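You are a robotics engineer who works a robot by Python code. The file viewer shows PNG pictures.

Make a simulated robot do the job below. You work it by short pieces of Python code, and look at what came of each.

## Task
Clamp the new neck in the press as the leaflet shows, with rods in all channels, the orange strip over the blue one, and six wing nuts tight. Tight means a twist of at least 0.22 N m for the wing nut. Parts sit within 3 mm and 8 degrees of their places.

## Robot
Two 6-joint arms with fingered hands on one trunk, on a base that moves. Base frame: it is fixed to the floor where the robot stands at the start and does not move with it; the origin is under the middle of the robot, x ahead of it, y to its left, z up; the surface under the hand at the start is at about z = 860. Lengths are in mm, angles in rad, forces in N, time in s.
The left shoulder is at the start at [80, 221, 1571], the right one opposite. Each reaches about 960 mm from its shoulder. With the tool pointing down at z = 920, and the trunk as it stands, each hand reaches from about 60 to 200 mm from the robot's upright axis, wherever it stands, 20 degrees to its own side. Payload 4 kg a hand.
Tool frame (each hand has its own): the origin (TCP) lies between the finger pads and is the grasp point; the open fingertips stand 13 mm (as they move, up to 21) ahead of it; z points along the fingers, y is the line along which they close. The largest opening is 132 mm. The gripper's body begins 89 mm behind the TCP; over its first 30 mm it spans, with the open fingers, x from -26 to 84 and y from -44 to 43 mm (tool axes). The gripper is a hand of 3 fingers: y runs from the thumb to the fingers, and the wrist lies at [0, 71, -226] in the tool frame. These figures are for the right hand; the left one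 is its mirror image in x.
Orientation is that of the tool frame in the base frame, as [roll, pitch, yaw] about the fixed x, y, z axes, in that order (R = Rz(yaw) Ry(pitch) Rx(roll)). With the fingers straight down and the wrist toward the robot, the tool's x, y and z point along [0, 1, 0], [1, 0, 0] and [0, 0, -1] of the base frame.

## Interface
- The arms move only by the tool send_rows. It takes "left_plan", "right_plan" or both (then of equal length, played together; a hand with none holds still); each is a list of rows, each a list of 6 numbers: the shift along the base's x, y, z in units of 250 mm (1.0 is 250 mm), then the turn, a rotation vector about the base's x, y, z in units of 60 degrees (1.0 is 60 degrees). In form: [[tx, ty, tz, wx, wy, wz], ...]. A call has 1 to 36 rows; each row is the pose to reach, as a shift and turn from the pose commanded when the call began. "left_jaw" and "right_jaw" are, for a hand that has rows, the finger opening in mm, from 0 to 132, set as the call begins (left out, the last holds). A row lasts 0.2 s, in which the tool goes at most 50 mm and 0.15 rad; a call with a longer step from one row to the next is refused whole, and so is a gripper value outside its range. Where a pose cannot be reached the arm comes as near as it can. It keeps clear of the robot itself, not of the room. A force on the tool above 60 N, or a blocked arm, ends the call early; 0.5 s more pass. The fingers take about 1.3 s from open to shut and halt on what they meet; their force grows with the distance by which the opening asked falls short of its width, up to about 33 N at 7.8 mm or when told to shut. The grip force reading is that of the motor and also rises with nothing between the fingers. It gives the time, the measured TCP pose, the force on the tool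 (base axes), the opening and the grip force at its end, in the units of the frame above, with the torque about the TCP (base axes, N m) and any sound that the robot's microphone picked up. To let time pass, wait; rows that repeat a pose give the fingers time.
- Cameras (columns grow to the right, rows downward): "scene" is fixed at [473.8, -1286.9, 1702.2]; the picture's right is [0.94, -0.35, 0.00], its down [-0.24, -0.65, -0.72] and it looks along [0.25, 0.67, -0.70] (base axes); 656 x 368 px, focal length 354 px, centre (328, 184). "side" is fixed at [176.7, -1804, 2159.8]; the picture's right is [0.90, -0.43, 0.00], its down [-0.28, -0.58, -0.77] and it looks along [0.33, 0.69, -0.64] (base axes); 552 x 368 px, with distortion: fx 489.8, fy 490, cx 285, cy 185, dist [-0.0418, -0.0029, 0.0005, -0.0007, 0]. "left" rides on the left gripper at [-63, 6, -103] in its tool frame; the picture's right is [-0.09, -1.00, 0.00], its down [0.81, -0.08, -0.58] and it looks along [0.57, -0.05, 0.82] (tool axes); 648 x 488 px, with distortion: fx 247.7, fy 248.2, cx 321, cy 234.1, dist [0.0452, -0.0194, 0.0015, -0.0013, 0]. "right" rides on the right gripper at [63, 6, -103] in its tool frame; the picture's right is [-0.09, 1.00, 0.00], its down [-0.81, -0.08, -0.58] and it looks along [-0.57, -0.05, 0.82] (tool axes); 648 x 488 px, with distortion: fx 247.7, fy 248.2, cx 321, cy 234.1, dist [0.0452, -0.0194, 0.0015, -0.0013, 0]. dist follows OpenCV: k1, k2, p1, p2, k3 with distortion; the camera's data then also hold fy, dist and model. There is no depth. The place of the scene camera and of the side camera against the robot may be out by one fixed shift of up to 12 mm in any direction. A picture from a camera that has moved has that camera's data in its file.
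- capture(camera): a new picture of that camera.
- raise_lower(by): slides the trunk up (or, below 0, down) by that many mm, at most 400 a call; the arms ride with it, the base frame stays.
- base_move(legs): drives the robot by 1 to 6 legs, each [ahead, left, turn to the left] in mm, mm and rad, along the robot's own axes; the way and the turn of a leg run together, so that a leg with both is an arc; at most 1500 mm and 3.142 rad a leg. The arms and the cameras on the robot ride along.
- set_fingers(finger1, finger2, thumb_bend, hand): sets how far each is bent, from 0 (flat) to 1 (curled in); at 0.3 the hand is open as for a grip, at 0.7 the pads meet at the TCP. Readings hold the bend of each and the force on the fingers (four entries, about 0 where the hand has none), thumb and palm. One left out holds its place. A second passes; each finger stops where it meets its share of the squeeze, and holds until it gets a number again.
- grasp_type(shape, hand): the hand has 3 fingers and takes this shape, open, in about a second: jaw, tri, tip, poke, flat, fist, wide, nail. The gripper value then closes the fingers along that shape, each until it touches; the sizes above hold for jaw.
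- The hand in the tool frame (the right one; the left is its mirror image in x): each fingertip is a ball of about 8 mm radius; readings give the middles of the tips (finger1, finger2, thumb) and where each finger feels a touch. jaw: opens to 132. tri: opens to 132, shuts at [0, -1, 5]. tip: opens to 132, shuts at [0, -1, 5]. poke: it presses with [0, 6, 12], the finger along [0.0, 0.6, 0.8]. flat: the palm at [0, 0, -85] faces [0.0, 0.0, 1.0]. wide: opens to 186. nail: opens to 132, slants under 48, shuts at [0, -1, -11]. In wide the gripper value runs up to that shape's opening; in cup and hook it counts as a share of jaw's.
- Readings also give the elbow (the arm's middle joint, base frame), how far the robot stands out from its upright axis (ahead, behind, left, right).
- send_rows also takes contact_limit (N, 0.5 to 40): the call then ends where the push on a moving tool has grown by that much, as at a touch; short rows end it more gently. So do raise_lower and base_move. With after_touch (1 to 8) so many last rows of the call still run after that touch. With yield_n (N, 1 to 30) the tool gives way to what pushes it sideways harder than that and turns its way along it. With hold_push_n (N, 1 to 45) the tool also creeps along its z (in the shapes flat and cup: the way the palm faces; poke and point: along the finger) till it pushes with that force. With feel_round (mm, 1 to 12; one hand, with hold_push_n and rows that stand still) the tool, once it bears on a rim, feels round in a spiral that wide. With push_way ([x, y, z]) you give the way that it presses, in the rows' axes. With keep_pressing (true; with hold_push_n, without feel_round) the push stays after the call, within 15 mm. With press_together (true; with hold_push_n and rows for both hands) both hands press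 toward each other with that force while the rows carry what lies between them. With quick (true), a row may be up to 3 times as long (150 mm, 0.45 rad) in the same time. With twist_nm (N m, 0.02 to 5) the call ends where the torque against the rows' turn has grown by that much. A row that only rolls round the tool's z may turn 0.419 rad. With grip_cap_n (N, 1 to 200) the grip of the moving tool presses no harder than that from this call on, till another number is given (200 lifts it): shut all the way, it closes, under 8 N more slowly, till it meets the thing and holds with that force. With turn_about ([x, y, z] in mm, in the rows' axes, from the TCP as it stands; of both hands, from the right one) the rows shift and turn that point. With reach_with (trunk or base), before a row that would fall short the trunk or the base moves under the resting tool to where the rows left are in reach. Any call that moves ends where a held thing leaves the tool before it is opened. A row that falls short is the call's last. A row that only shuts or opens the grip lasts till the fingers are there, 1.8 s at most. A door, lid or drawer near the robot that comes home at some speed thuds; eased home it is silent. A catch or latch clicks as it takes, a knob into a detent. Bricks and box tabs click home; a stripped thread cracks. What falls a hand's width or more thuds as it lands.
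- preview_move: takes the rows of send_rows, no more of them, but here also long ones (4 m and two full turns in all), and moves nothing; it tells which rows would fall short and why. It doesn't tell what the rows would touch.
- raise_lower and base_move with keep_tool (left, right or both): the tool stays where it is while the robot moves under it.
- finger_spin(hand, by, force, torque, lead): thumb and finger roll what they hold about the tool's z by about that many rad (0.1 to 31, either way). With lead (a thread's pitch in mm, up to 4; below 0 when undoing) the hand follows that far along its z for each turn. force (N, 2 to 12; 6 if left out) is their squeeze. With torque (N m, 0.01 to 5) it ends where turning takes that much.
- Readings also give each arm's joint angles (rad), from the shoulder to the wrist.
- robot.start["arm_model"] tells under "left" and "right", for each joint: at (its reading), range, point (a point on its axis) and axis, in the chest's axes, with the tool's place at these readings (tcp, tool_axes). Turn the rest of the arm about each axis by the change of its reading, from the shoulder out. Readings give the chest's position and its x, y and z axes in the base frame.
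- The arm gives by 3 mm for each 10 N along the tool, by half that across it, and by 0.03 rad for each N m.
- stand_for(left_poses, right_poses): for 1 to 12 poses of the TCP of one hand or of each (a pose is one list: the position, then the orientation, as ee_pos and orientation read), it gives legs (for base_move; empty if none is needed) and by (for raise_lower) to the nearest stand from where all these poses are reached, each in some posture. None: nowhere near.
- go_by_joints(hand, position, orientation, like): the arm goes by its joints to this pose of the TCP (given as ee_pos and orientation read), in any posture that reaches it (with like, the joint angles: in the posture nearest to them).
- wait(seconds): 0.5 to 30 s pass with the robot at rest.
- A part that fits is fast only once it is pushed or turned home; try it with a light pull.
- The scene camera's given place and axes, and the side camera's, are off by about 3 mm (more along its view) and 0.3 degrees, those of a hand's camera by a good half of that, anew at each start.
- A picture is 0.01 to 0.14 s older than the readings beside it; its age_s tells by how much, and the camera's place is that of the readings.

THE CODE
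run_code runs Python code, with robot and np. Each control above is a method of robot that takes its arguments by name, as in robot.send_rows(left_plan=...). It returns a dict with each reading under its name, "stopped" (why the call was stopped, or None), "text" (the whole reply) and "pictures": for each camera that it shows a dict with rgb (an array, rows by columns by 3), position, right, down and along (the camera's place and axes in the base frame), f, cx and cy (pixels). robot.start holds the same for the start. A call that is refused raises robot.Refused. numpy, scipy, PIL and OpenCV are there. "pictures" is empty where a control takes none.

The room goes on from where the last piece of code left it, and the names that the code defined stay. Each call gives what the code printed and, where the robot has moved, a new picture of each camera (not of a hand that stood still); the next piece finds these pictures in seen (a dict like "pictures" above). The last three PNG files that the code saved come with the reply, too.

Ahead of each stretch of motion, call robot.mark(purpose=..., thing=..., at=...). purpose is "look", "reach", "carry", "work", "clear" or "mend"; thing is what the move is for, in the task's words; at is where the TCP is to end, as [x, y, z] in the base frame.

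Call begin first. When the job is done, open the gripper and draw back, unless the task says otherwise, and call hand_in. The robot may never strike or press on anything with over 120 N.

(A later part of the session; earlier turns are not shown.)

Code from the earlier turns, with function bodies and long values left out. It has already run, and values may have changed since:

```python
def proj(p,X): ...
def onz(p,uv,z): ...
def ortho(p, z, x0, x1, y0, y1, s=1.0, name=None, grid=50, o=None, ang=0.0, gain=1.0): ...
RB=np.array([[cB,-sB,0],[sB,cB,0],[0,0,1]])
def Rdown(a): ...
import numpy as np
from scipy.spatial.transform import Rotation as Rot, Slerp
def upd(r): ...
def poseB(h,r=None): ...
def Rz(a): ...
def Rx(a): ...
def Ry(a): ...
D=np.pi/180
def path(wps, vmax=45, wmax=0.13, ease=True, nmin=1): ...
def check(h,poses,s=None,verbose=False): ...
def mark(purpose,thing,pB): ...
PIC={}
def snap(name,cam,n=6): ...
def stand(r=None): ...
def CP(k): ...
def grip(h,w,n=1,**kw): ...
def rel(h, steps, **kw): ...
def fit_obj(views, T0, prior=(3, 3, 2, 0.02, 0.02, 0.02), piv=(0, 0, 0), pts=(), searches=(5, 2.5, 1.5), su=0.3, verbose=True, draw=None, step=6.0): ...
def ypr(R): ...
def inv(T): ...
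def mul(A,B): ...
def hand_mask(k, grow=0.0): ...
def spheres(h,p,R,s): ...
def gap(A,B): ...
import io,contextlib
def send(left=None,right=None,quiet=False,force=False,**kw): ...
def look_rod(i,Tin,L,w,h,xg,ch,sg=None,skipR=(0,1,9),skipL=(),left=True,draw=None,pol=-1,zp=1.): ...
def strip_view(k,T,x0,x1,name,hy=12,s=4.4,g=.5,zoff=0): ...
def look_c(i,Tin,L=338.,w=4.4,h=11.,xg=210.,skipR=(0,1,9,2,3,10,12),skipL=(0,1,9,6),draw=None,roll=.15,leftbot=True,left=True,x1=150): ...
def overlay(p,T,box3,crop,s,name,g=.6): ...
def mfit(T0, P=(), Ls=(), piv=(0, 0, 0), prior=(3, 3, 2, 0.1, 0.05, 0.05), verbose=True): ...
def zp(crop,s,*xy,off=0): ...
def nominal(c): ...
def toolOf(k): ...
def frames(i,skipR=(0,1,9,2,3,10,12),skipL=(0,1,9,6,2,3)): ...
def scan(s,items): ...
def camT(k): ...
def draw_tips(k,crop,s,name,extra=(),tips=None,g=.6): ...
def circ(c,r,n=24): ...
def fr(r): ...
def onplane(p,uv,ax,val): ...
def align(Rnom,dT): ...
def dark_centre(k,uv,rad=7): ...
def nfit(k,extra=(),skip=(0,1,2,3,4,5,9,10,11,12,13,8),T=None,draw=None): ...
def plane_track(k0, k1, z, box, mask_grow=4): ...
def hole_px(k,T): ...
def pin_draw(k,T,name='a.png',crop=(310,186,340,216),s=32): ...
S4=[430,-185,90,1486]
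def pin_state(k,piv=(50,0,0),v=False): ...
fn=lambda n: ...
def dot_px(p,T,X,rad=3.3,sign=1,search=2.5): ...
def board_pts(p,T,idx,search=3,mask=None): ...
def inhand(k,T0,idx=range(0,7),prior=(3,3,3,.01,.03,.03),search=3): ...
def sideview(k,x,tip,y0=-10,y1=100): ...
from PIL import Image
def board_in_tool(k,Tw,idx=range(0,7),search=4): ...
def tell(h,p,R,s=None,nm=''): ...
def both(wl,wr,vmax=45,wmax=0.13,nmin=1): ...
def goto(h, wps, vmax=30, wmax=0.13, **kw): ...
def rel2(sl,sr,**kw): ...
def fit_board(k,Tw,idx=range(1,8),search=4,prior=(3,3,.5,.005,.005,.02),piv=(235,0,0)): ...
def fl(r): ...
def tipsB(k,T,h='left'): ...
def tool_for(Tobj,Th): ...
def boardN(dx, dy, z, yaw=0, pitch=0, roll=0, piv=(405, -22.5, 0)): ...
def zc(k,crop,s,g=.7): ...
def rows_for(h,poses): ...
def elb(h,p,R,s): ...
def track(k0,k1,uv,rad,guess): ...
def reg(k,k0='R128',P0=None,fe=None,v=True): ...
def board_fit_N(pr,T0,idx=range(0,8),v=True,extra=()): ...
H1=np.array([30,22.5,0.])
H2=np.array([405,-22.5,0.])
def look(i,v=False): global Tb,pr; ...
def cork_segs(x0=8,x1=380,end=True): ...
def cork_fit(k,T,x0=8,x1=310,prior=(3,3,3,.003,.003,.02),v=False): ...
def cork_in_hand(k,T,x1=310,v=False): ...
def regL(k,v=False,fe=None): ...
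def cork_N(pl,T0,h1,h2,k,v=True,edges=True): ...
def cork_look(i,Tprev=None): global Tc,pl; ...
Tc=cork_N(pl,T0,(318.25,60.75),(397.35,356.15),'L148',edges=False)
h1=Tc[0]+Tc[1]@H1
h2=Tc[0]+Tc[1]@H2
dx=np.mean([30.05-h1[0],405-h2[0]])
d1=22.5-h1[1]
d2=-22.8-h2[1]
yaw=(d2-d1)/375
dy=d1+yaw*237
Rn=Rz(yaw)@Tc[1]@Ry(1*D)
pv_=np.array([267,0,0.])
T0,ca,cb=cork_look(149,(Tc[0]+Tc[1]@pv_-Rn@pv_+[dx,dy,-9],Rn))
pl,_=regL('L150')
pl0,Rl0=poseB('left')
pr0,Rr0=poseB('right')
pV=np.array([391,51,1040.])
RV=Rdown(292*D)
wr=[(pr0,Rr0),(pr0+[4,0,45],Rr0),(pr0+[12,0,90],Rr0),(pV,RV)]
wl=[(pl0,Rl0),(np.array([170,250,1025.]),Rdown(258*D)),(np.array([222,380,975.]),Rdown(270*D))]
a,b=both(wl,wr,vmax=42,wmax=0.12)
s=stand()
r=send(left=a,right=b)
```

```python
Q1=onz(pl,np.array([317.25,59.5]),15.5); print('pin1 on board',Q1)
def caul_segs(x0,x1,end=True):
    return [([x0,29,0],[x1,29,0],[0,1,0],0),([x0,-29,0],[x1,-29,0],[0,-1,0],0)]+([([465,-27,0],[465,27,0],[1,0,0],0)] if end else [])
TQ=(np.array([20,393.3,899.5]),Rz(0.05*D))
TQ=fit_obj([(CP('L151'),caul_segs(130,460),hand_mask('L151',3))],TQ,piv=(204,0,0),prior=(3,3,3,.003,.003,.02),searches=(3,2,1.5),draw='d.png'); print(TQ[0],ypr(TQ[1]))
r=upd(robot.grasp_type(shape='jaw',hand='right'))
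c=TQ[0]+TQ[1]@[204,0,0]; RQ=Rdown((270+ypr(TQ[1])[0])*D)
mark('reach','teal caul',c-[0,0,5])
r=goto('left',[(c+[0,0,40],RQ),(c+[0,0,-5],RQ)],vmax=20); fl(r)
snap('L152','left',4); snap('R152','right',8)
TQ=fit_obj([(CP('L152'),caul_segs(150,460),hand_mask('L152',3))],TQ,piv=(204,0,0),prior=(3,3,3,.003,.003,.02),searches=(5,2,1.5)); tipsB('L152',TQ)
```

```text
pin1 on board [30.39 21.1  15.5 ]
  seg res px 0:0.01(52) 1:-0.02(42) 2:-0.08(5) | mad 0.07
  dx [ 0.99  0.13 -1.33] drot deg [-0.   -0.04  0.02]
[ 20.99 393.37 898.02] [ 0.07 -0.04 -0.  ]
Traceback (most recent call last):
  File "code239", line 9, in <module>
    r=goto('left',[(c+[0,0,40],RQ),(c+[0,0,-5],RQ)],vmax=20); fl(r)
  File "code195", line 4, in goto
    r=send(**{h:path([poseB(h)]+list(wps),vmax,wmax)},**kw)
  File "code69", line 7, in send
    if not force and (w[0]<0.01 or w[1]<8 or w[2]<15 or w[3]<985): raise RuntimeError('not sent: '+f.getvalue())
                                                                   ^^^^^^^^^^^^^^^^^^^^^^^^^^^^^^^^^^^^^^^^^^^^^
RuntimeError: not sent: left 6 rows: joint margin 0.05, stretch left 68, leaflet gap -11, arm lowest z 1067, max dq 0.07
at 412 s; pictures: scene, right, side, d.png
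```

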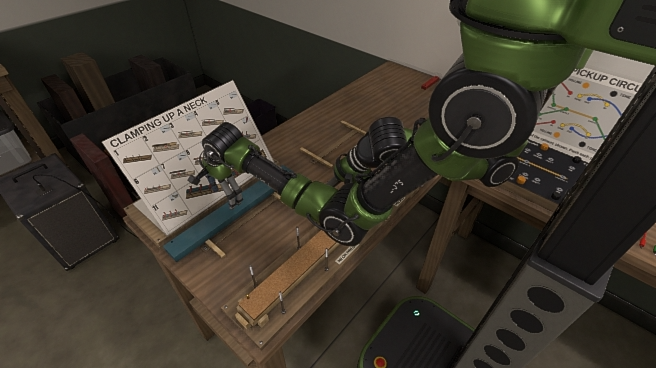

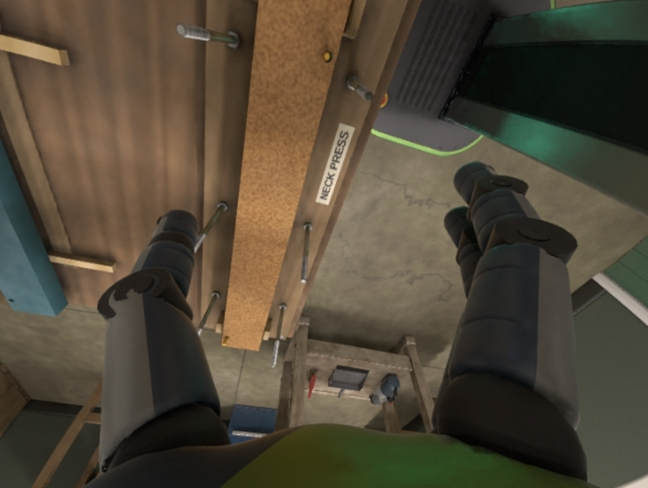

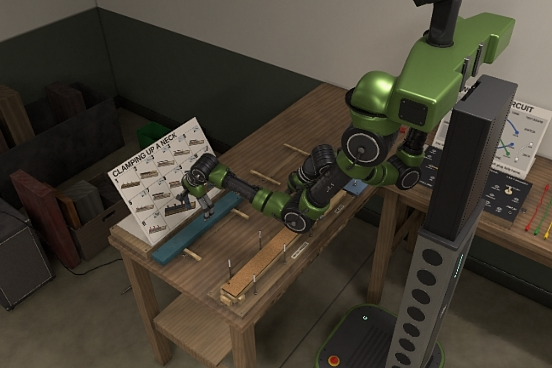

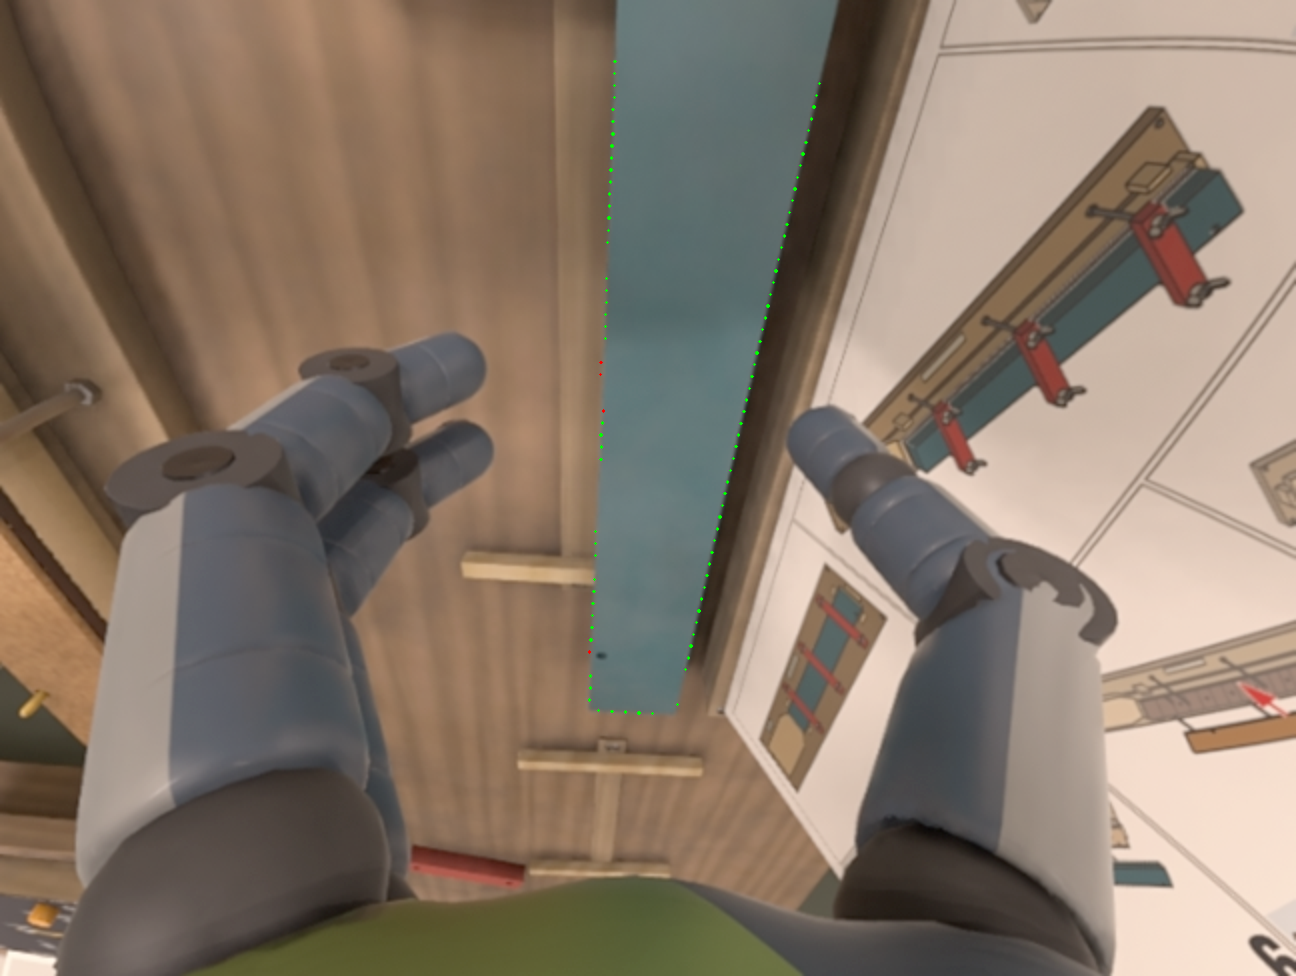

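```python
ps=path([poseB('left'),(c+[0,0,45],RQ),(c+[0,0,22],RQ)],20)
r=send(left=ps,force=True,left_jaw=68); fl(r)
snap('L152','left',4); snap('R152','right',8)
with contextlib.redirect_stdout(io.StringIO()): TQ=fit_obj([(CP('L152'),caul_segs(150,460),hand_mask('L152',3))],TQ,piv=(204,0,0),prior=(3,3,3,.003,.003,.02),searches=(5,2,1.5))
tipsB('L152',TQ); G=mul(inv(TQ),toolOf('L152')); print(G[0],ypr(G[1]))
```

```text
left p [224.73 396.26 919.6 ] yaw -89.85 z [   -1.     1. -1000.] F [ 0.37  0.48 -0.1 ] T [ 0.   -0.01  0.  ] w 67.5 gf 0.0
stand [ 534.75 -286.4    90.01 1485.9 ] t 413.4
413.4 [[-12.2, 41.4, 4.3], [11.7, 41.9, 4.7], [-0.3, -43.7, 4.6]] [0.49, 0.5, 0.5] [0.0, 0.1, 0.1, 0.0, 0.0, 0.1] None [ 0.37  0.48 -0.1 ]
tips in obj [array([184.5, -39.4,  16.2]), array([208.4, -39.8,  15.7]), array([196.1,  45.7,  16. ])]
[196.57   2.04  20.49] [   0.15    0.24 -179.93]
at 413 s; pictures: scene, left, side
```

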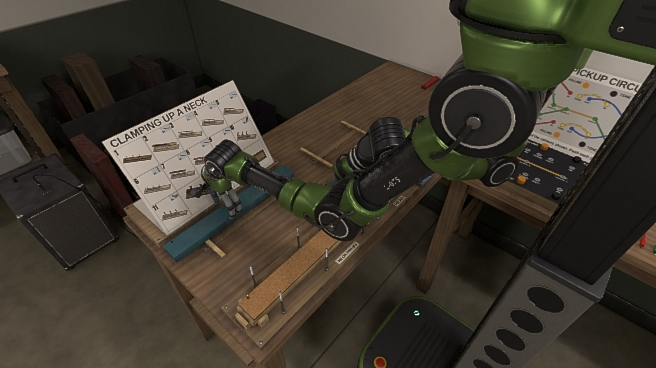

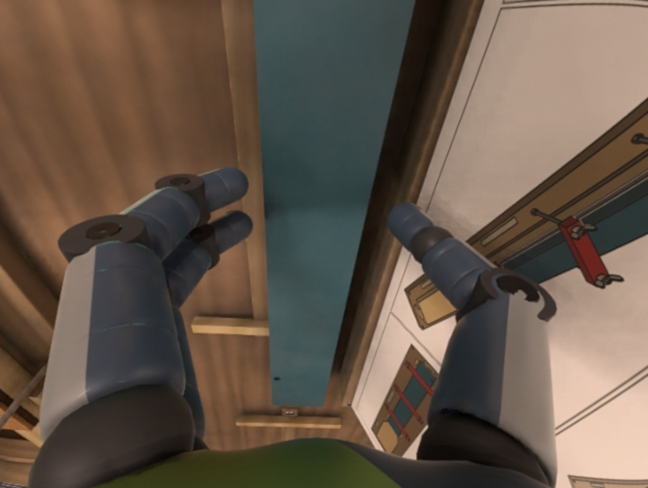

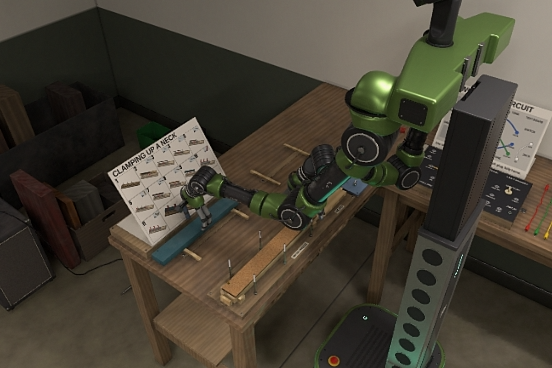

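```python
r=rel('left',[(0,-2,-5),(0,-2.8,-12),(0,-2.8,-19),(0,-2.8,-23.5),(0,-2.8,-25.5)],contact_limit=6); fl(r)
assert not r['stopped']
r=grip('left',0,n=1,grip_cap_n=200); fl(r)
snap('L153','left',6)
with contextlib.redirect_stdout(io.StringIO()): TQ2=fit_obj([(CP('L153'),caul_segs(170,460),hand_mask('L153',3))],TQ,piv=(204,0,0),prior=(3,3,3,.003,.003,.02),searches=(5,2,1.5))
tipsB('L153',TQ2)
```

```text
left p [223.91 393.86 894.7 ] yaw -89.80 z [   -2.     8. -1000.] F [-0.51 -2.45  1.  ] T [ 0.04 -0.01 -0.02] w 66.4 gf 0.0
stand [ 534.18 -286.21   90.01 1486.7 ] t 414.9
414.9 [[-12.2, 41.4, 4.3], [11.7, 41.9, 4.7], [-0.1, -42.0, 4.6]] [0.49, 0.5, 0.5] [0.0, 0.1, 0.1, 0.0, 1.9, 0.0] [None, None, [-0.8, -51.5, 0.0]] [-0.51 -2.45  1.  ]
left p [224.22 393.81 893.9 ] yaw -89.68 z [   -1.    -1. -1000.] F [-0.43  0.68  0.6 ] T [-0.05 -0.04  0.04] w 52.7 gf 32.9
stand [ 533.75 -287.     90.01 1486.6 ] t 416.4
  tips [[-11.1, 33.4, 5.5], [12.1, 34.1, 5.1], [0.4, -34.2, 3.3]] ff [15.6, 15.5, 0.0, 0.0, 32.4, 0.0] touch [[-12.3, 29.2, 4.5], [12.2, 28.5, 4.6], [0.1, -28.4, 3.4]]
416.4 [[-11.1, 33.4, 5.5], [12.1, 34.1, 5.1], [0.4, -34.2, 3.3]] [0.54, 0.54, 0.53] [15.6, 15.5, 0.0, 0.0, 32.4, 0.0] [[-12.3, 29.2, 4.5], [12.2, 28.5, 4.6], [0.1, -28.4, 3.4]] [-0.43  0.68  0.6 ]
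tips in obj [array([186.3, -32.9, -10.4]), array([209.5, -33.6, -10.1]), array([197.9,  34.7,  -8.2])]
at 416 s; pictures: scene, left, side
```

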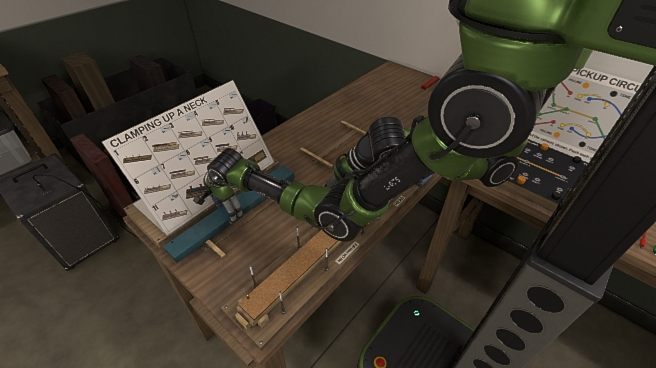

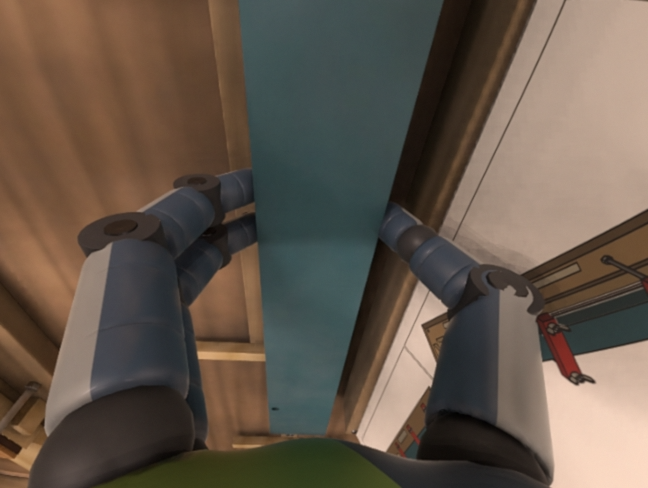

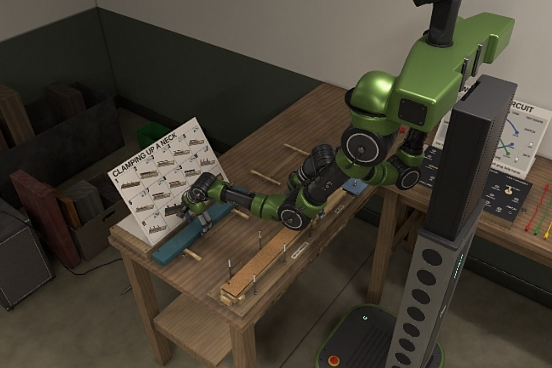

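```python
TQ=(np.array([20.5,TQ2[0][1],TQ2[0][2]]),TQ2[1]); THQ=mul(inv(toolOf('L153')),TQ); piv=np.array([204,0,0.]); print(THQ[0]+THQ[1]@piv,ypr(THQ[1]))
mark('carry','teal caul',[251,90,945])
r=rel('left',[(0,0,2,0,-.7*D,0),(0,-1,7,0,-2*D,0),(0,-3,16,0,-3.3*D,0),(0,-8,28,0,-4*D,0),(0,-16,39,0,-4*D,0),(0,-22,44,0,-4*D,0)]); fl(r); print(RB.T@np.array(r['left_torque']))
snap('L154','left',6); snap('R154','right',3)
Image.fromarray(np.concatenate([zc('L153',(250,330,370,440),5,.7),zc('L154',(250,330,370,440),5,.7)],1)).save('z.png')
```

```text
[-0.1   0.45 -4.95] [ -0.01   0.23 179.92]
left p [224.19 371.04 936.3 ] yaw -89.67 z [  72.    3. -997.] F [ 0.19  0.58 -5.8 ] T [0.02 0.14 0.  ] w 52.7 gf 33.3
stand [ 533.56 -287.36   90.01 1486.6 ] t 417.9
417.9 [[-11.1, 33.4, 5.5], [12.1, 34.1, 5.1], [0.4, -34.2, 3.3]] [0.54, 0.54, 0.53] [16.3, 15.3, 0.0, 0.1, 31.5, 0.0] [[-12.1, 29.5, 5.3], [12.0, 30.0, 5.2], [-0.3, -27.2, 3.2]] [ 0.19  0.58 -5.8 ]
[0.02 0.14 0.  ]
at 418 s; pictures: scene, left, side, z.png
```

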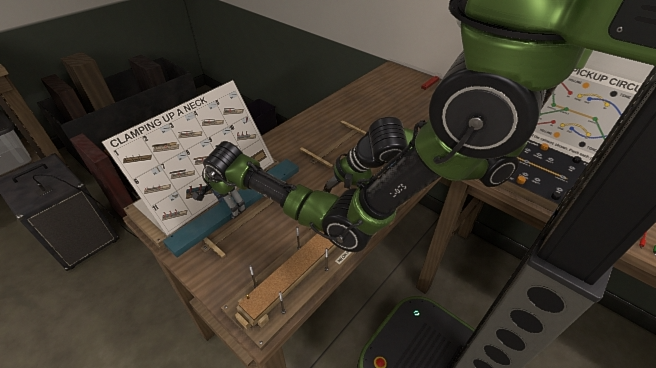

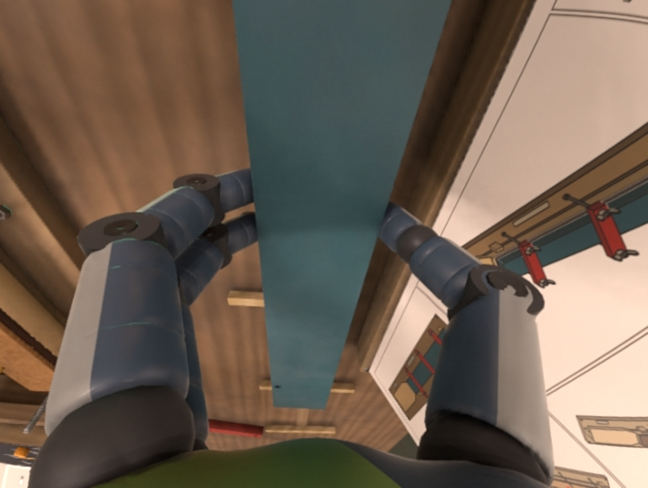

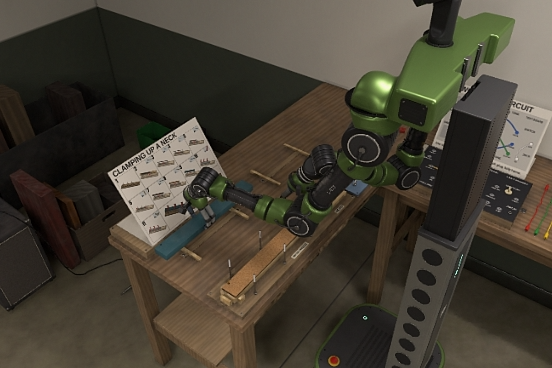

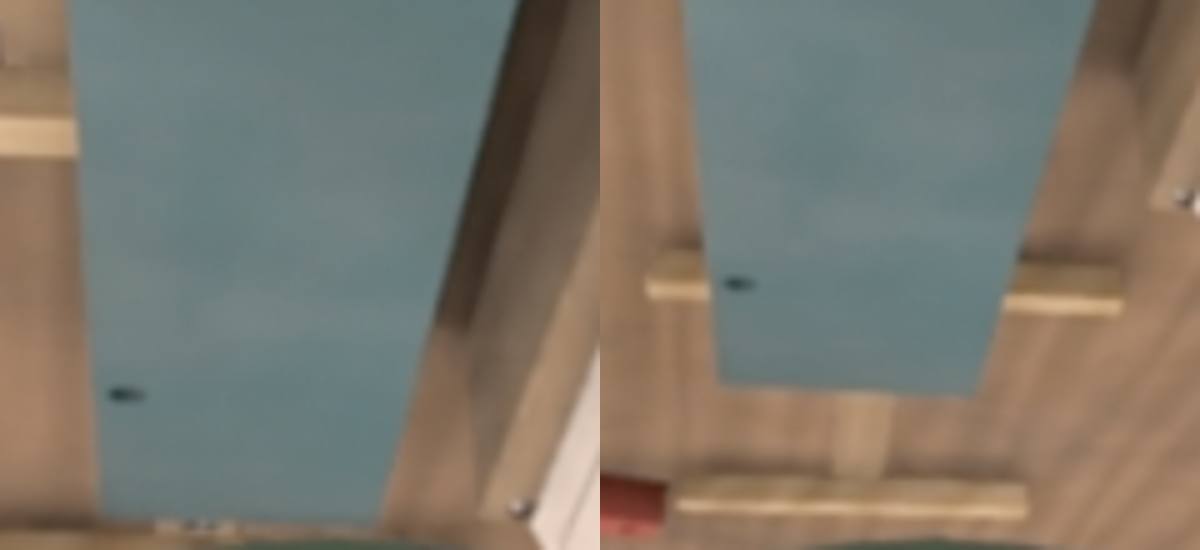

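```python
def caul_in_hand(k,T,h2=None,v=False,pr_=(.5,3,3,.01,.1,.03)):
    p=camT(k)
    if h2 is not None: T=mfit(T,[(p,H2,np.array(h2),.2)],piv=(204,0,-10),prior=(.1,.3,.3,.001,.2,.03),verbose=False)
    with contextlib.redirect_stdout(io.StringIO()) as f:
        T=fit_obj([(p,caul_segs(150,460),hand_mask(k,3))],T,piv=(204,0,-10),prior=pr_,searches=(4,2,1.5),step=4.)
    if v: print(f.getvalue())
    print(k,'caul(204) in tool',T[0]+T[1]@[204,0,0],ypr(T[1]),'hole2 px',proj(p,T[0]+T[1]@H2)); return T
T153=caul_in_hand('L153',THQ,(274.7,408.4),True)
THQ2=caul_in_hand('L154',T153,(277.1,386.3),True)
Tw=mul(toolOf('L154'),THQ2); print(Tw[0],ypr(Tw[1]))
pr,Tn=reg('R154'); Image.fromarray(np.concatenate([zc('R154',(311,41,343,73),18,.7),zc('R154',(210,326,242,358),18,.7)],1)).save('y.png')
```

```text
seg res px 0:-0.00(69) 1:0.02(44) | mad 0.07
  dx [ 0.   -0.11  0.11] drot deg [0.   0.06 0.12]

L153 caul(204) in tool [-0.08  0.56 -5.06] [ -0.07   0.14 179.92] hole2 px [275.05 408.32]
  seg res px 0:-0.02(63) 1:0.02(45) 2:-0.04(12) | mad 0.13
  dx [ 0.02 -0.13 -0.39] drot deg [ 0.18 -0.13  0.22]

L154 caul(204) in tool [ 0.78  0.72 -4.63] [  -0.05   -4.9  -179.9 ] hole2 px [277.74 386.35]
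[ 22.17 368.84 945.12] [0.44 0.91 0.36]
cc [0.97, 0.98, 0.98, 0.52, 0.92, 0.99, 0.93, 0.77, 0.89, 0.99, 0.99, 0.99, 0.99, 0.99]
  res/sig [-0.1 -1.2 -0.5 -0.1 -0.2  0.3  1.   0.4 -0.   0.6 -0.1  0.8  0.7 -0.1  1.  -0.5 -0.6 -0.7  0.   1.1] 
  dx [ 0.39 -0.12  0.23] drot [-0.04 -0.08 -0.02]  sd [0.04 0.06 0.12 0.02 0.02 0.02]
at 418 s; pictures: y.png
```

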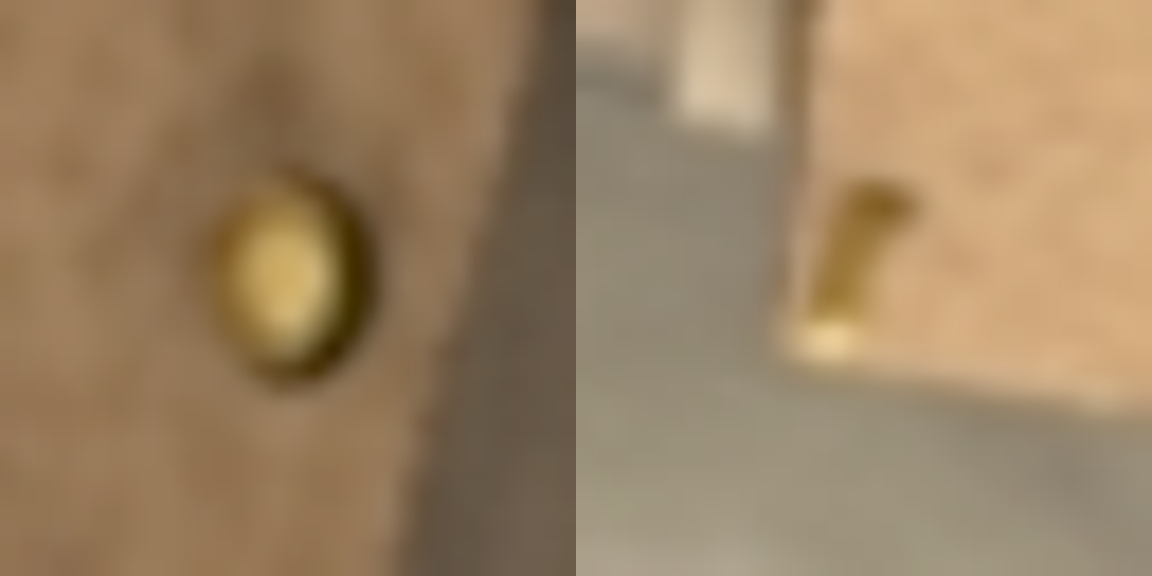

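```python
PIN2=onz(pr,np.array([326.3,55.95]),21.5); PIN1=onz(pr,np.array([223.6,344.5]),21.5); print(PIN1,PIN2,pr['position'],'left saw',Q1+[.55,-.1,6])
THQ=THQ2
G1=tool_for(boardN(0,0,101,pitch=-0.3,piv=(204,0,0)),THQ); G2=tool_for(boardN(0,0,54,pitch=0.6),THQ); print(G1[0],G2[0])
p0,R0=poseB('left')
wps=[(p0+[4,-50,50],G1[1]),(np.array([236,235,1008.]),G1[1]),(G1[0]+[-2,22,1],G1[1]),(G1[0]+[0,0,-6],G1[1]),G2]
ps=path([poseB('left')]+wps,26); print(len(ps))
print(robot.preview_move(left_plan=rows_for('left',ps))['text'])
s=stand(); print(min(gap(spheres('right',*poseB('right'),s),spheres('left',p,R,s)) for p,R in ps))
for p,R in ps: 
    T=mul((p,R),THQ); print(np.round(T[0]+T[1]@[5,-29,-22]),np.round(T[0]+T[1]@[465,-29,-22]))
```

```text
[30.38 20.92 21.5 ] [405.42 -23.27  21.5 ] [403.98 -20.36 231.68] left saw [30.94 21.   21.5 ]
[ 251.24   90.62 1007.32] [251.18  90.62 962.43]
15
every row is in reach
left fingertips at the last pose, as now bent (base frame): [[613.0, -800.0, 958.0], [634.0, -788.0, 960.0], [592.0, -734.0, 961.0]]
23.604094035473054
[ 26. 334. 930.] [486. 336. 926.]
[ 27. 321. 946.] [487. 323. 944.]
[ 29. 302. 962.] [489. 303. 963.]
[ 31. 280. 973.] [491. 280. 975.]
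[ 33. 256. 981.] [493. 256. 984.]
[ 35. 231. 987.] [495. 231. 990.]
[ 37. 206. 990.] [497. 206. 992.]
[ 40. 180. 990.] [500. 181. 992.]
[ 43. 155. 990.] [503. 155. 992.]
[ 46. 129. 990.] [506. 130. 992.]
[ 49. 104. 990.] [509. 105. 992.]
[ 51.  79. 990.] [511.  79. 992.]
[ 53.  61. 978.] [513.  61. 979.]
[ 53.  61. 958.] [512.  61. 955.]
[ 52.  61. 947.] [512.  61. 942.]
at 418 s; pictures: scene, side
```

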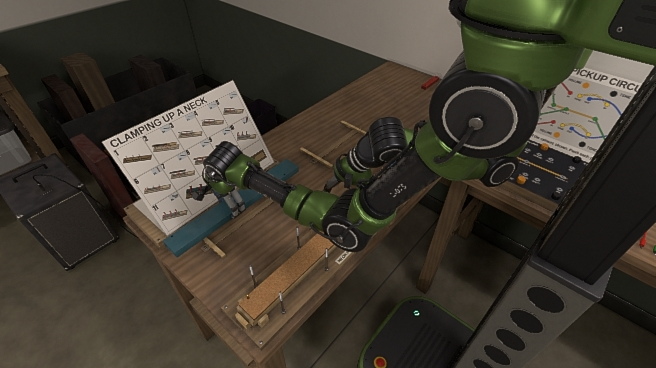

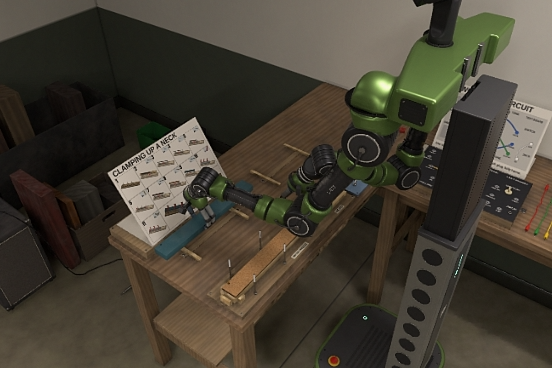

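```python
wps[-1]=(G2[0]+[0,0,7],G2[1]); ps=path([poseB('left')]+wps,22)
r=send(left=ps,force=True); fl(r); print([l for l in r['text'].split('\n') if 'reach' in l])
snap('L155','left',6); snap('R155','right',6)
Image.fromarray(zc('R155',(150,0,420,400),3)).save('z.png')
Image.fromarray(zc('L155',(250,330,370,440),5,.7)).save('y.png')
```

```text
left p [252.22  89.78 970.7 ] yaw -90.04 z [  75.   -4. -997.] F [ 0.21 -0.45 -4.7 ] T [-0.02  0.13  0.  ] w 52.1 gf 33.0
stand [ 535.13 -287.4    90.01 1485.6 ] t 421.8
421.8 [[-11.1, 33.4, 5.5], [12.1, 34.1, 5.1], [0.4, -34.2, 3.3]] [0.54, 0.54, 0.53] [16.2, 15.3, 0.0, 0.1, 31.7, 0.0] [[-12.1, 29.6, 4.3], [12.0, 28.8, 5.0], [-0.1, -27.8, 2.6]] [ 0.21 -0.45 -4.7 ]
[]
at 422 s; pictures: scene, left, side, z.png, y.png
```

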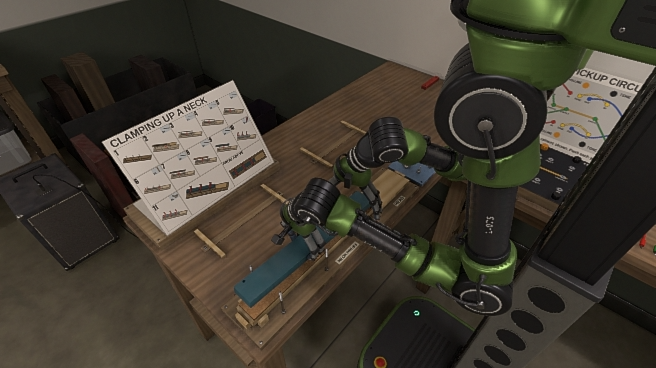

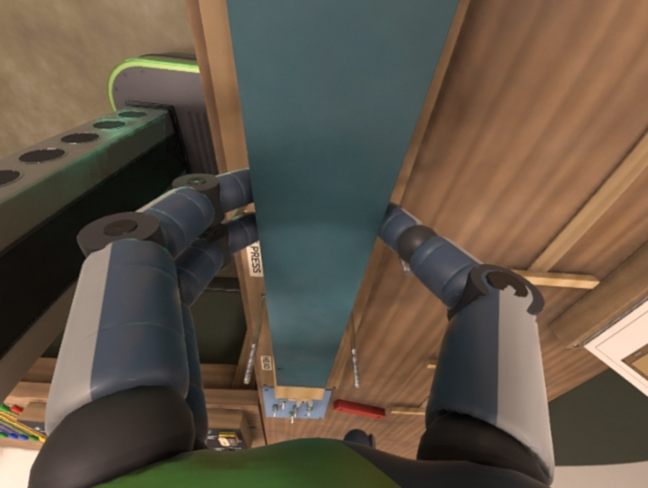

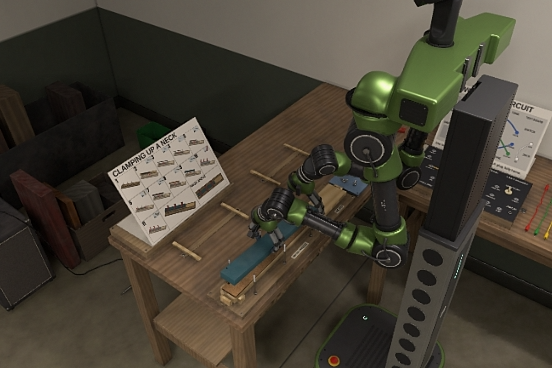

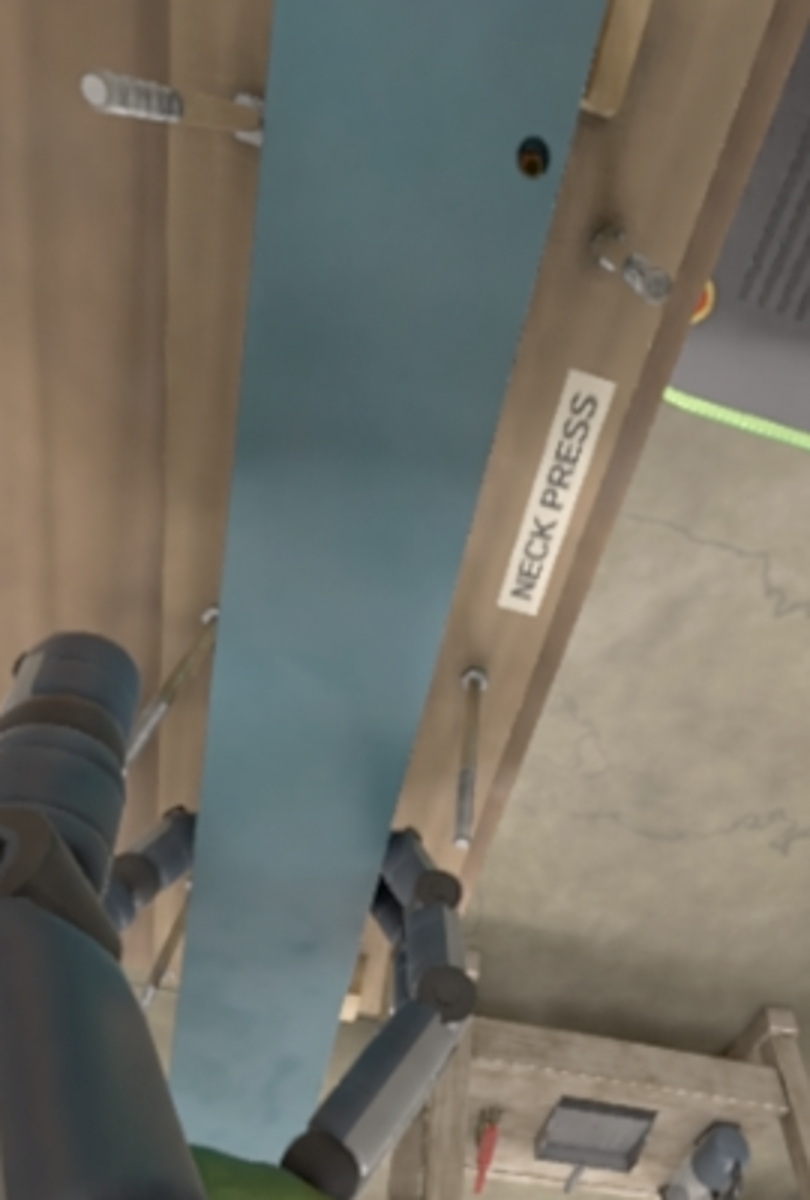

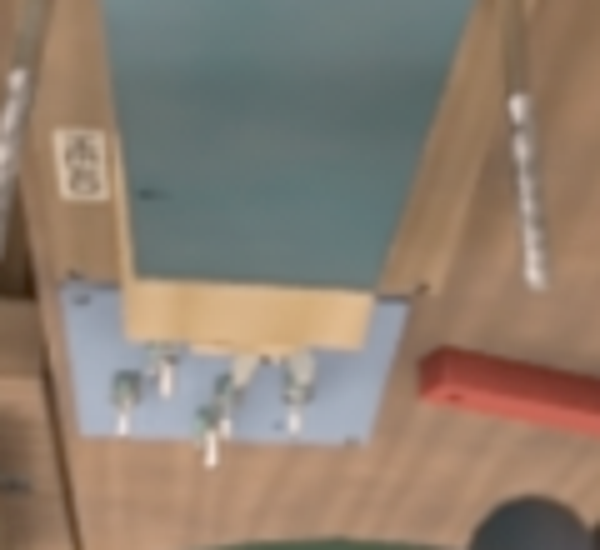

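```python
snap('L156','left',6); snap('R156','right',6)
for k in ('L155','L156'): print(dark_centre(k,(280,368.3),4), PIC[k]['st']['clock'])
THQ3=caul_in_hand('L156',THQ,dark_centre('L156',(280,368.3),4)[0],True)
pr,Tn=reg('R156',v=False)
T0=mul(inv(Tn),mul(toolOf('L156'),THQ3))
def show_caul(T,nm): print(nm,'hole1 bottom',T[0]+T[1]@(H1-[0,0,22]),'hole2 bottom',T[0]+T[1]@(H2-[0,0,22]),ypr(T[1]))
show_caul(T0,'pred')
print(proj(pr,T0[0]+T0[1]@H2),proj(pr,PIN2))
Image.fromarray(zc('R156',(311,36,343,68),24,.5)).save('y.png')
```

```text
(array([279.39, 368.42]), np.float64(1.7425345504123215)) 421.8
(array([279.39, 368.44]), np.float64(1.7102185371306786)) 421.8
  seg res px 0:0.09(54) 1:0.08(45) 2:-0.02(11) | mad 0.25
  dx [ 0.05  0.01 -0.57] drot deg [ 0.16 -0.13  0.37]

L156 caul(204) in tool [ 1.51  0.74 -3.96] [  -0.22   -9.34 -179.7 ] hole2 px [280.68 368.36]
pred hole1 bottom [29.25 21.93 56.9 ] hole2 bottom [402.89 -22.23  23.81] [ 0.13  5.06 -0.  ]
[325.75  56.64] [326.98  56.17]
at 422 s; pictures: y.png
```

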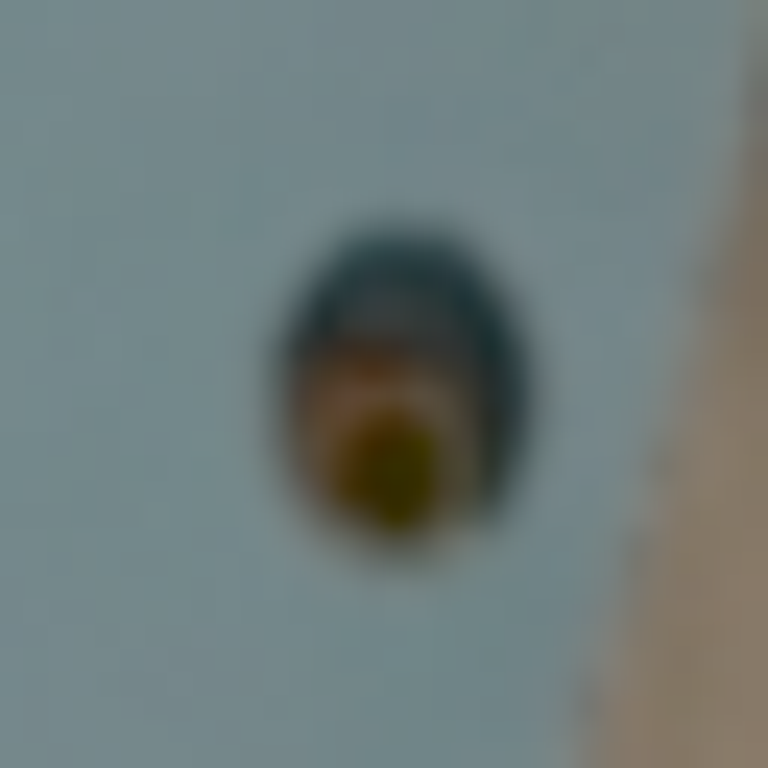

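```python
def caul_N(k,T0,h2,v=False,z2=None):
    pr,Tn=reg(k,v=False)
    X=onz(pr,np.array(h2),(T0[0]+T0[1]@H2)[2]); T0=(T0[0]+X-(T0[0]+T0[1]@H2),T0[1])
    sg=[([110,29,0],[430,29,0],[0,1,0],0),([110,-29,0],[420,-29,0],[0,-1,0],0)]
    with contextlib.redirect_stdout(io.StringIO()) as f:
        T=fit_obj([(pr,sg,hand_mask(k,3))],T0,piv=H2,prior=(.02,1,3,.004,.02,.02),searches=(3,1.5,1.2),step=4.,draw='d.png' if v else None)
    if v: print(f.getvalue())
    print('hole px',proj(pr,T[0]+T[1]@H2),'from px',onz(pr,np.array(h2),(T[0]+T[1]@H2)[2]),'model',T[0]+T[1]@H2)
    show_caul(T,k); return T,pr
Tq,pr=caul_N('R156',T0,(327.25,51.8),True)
```

```text
seg res px 0:-0.00(76) 1:0.01(81) | mad 0.19
  dx [ 0.   -0.02  0.41] drot deg [ 0.    0.24 -0.05]

hole px [327.31  51.73] from px [407.29 -22.41  46.13] model [407.33 -22.43  46.13]
R156 hole1 bottom [31.84 22.02 58.85] hole2 bottom [405.3  -22.44  24.22] [ 0.08  5.3  -0.  ]
at 422 s; pictures: d.png
```

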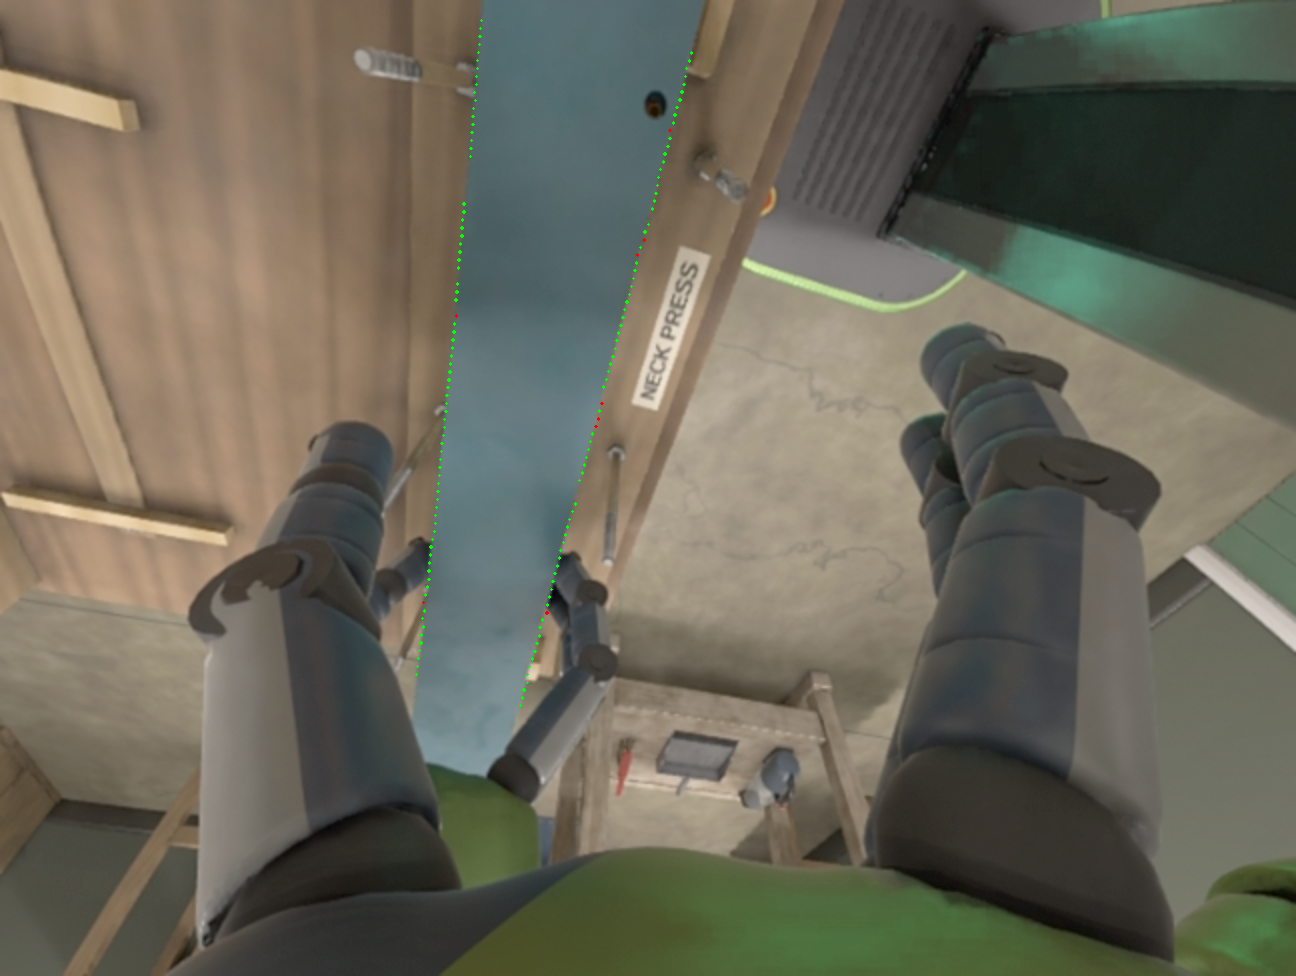

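```python
def about(h,pt,moves):
    # moves: (shift of the point, rotvec); pt relative to the TCP, bench axes
    o=[]
    for d,w in moves:
        R=Rot.from_rotvec(w).as_matrix(); o.append(np.r_[np.array(d)+pt-R@pt,w])
    return o
Gt=mul(inv(reg('R156',v=False)[1]),toolOf('L156')); B2=Tq[0]+Tq[1]@(H2-[0,0,22]); pt=B2-Gt[0]; print(pt)
mv=[((0,-.7,-1.5),(0,-.1*D,0)),((0,-.7,-4),(0,-.5*D,0)),((0,-.7,-6),(0,-1.2*D,0)),((0,-.7,-7),(0,-2.1*D,0)),((0,-.7,-7),(0,-3.0*D,0)),((0,-.7,-7),(0,-3.6*D,0)),((0,-.7,-7),(0,-3.9*D,0))]
st=about('left',pt,mv); print(np.round(st[-1],3))
r=rel('left',st); fl(r); print(RB.T@np.array(r['left_torque']))
snap('L157','left',6); snap('R157','right',6)
Image.fromarray(np.concatenate([zc('R157',(311,36,343,68),20,.5),zc('L157',(260,350,292,382),20,.7)],1)).save('y.png')
```

```text
[201.95 -22.98 -35.17]
[ -1.93  -0.7  -20.82   0.    -0.07   0.  ]
left p [250.15  89.3  949.6 ] yaw -90.13 z [ 140.   -6. -990.] F [ 0.2 -0.9 -4.4] T [-0.    0.16  0.  ] w 52.1 gf 32.6
stand [ 535.17 -287.53   90.01 1485.6 ] t 423.8
423.8 [[-11.1, 33.4, 5.5], [12.1, 34.1, 5.1], [0.4, -34.2, 3.3]] [0.54, 0.54, 0.53] [16.2, 15.4, 0.0, 0.0, 31.8, 0.0] [[-11.7, 29.4, 5.1], [12.0, 28.9, 5.0], [-0.7, -27.7, 2.7]] [ 0.2 -0.9 -4.4]
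[-0.    0.16  0.  ]
at 424 s; pictures: scene, left, side, y.png
```

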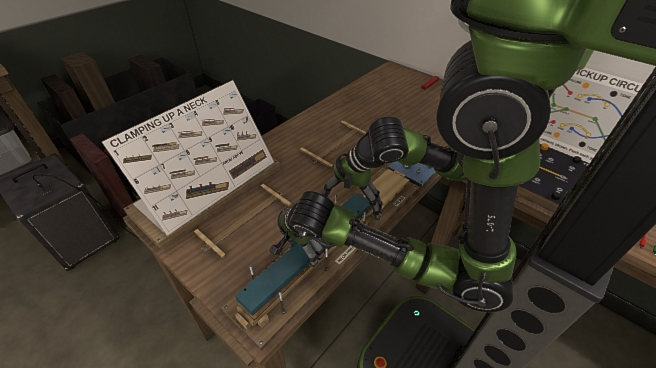

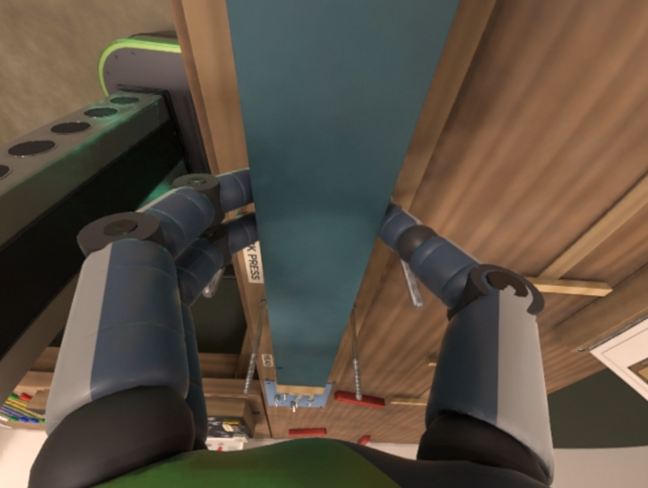

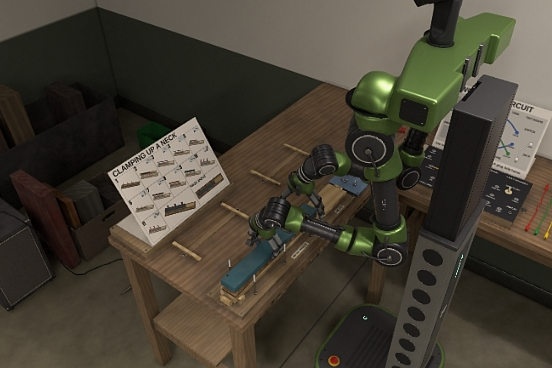

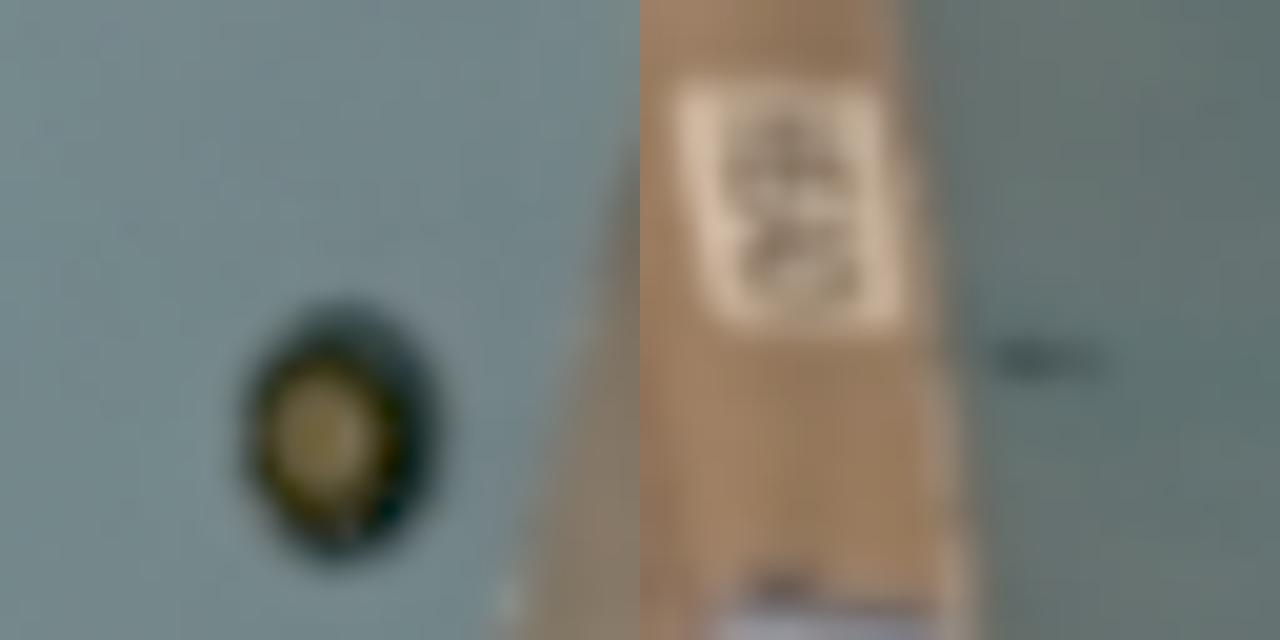

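```python
Rn=Tq[1]@Ry(-3.9*D); T0=(B2+[0,-.7,-7]-Rn@(H2-[0,0,22]),Rn)
Tq,pr=caul_N('R157',T0,(342/20+310.5,432/20+35.5),True)
T1=mul(inv(reg('R157',v=False)[1]),mul(toolOf('L157'),caul_in_hand('L157',THQ3,dark_centre('L157',(279.5,367.5),4)[0]))); show_caul(T1,'by left hand')
```

```text
seg res px 0:-0.04(76) 1:-0.01(64) | mad 0.18
  dx [-0.   -0.04 -1.72] drot deg [-0.01  0.29 -0.03]

hole px [327.59  57.2 ] from px [404.96 -23.74  37.5 ] model [404.91 -23.75  37.5 ]
R157 hole1 bottom [29.39 20.92 26.56] hole2 bottom [404.26 -23.76  15.51] [ 0.05  1.69 -0.01]
L157 caul(204) in tool [ 1.53  0.8  -3.96] [  -0.22   -9.54 -179.54] hole2 px [280.7  367.56]
by left hand hole1 bottom [26.94 21.38 26.48] hole2 bottom [401.85 -23.19  16.24] [0.07 1.55 0.11]
at 424 s; pictures: d.png
```

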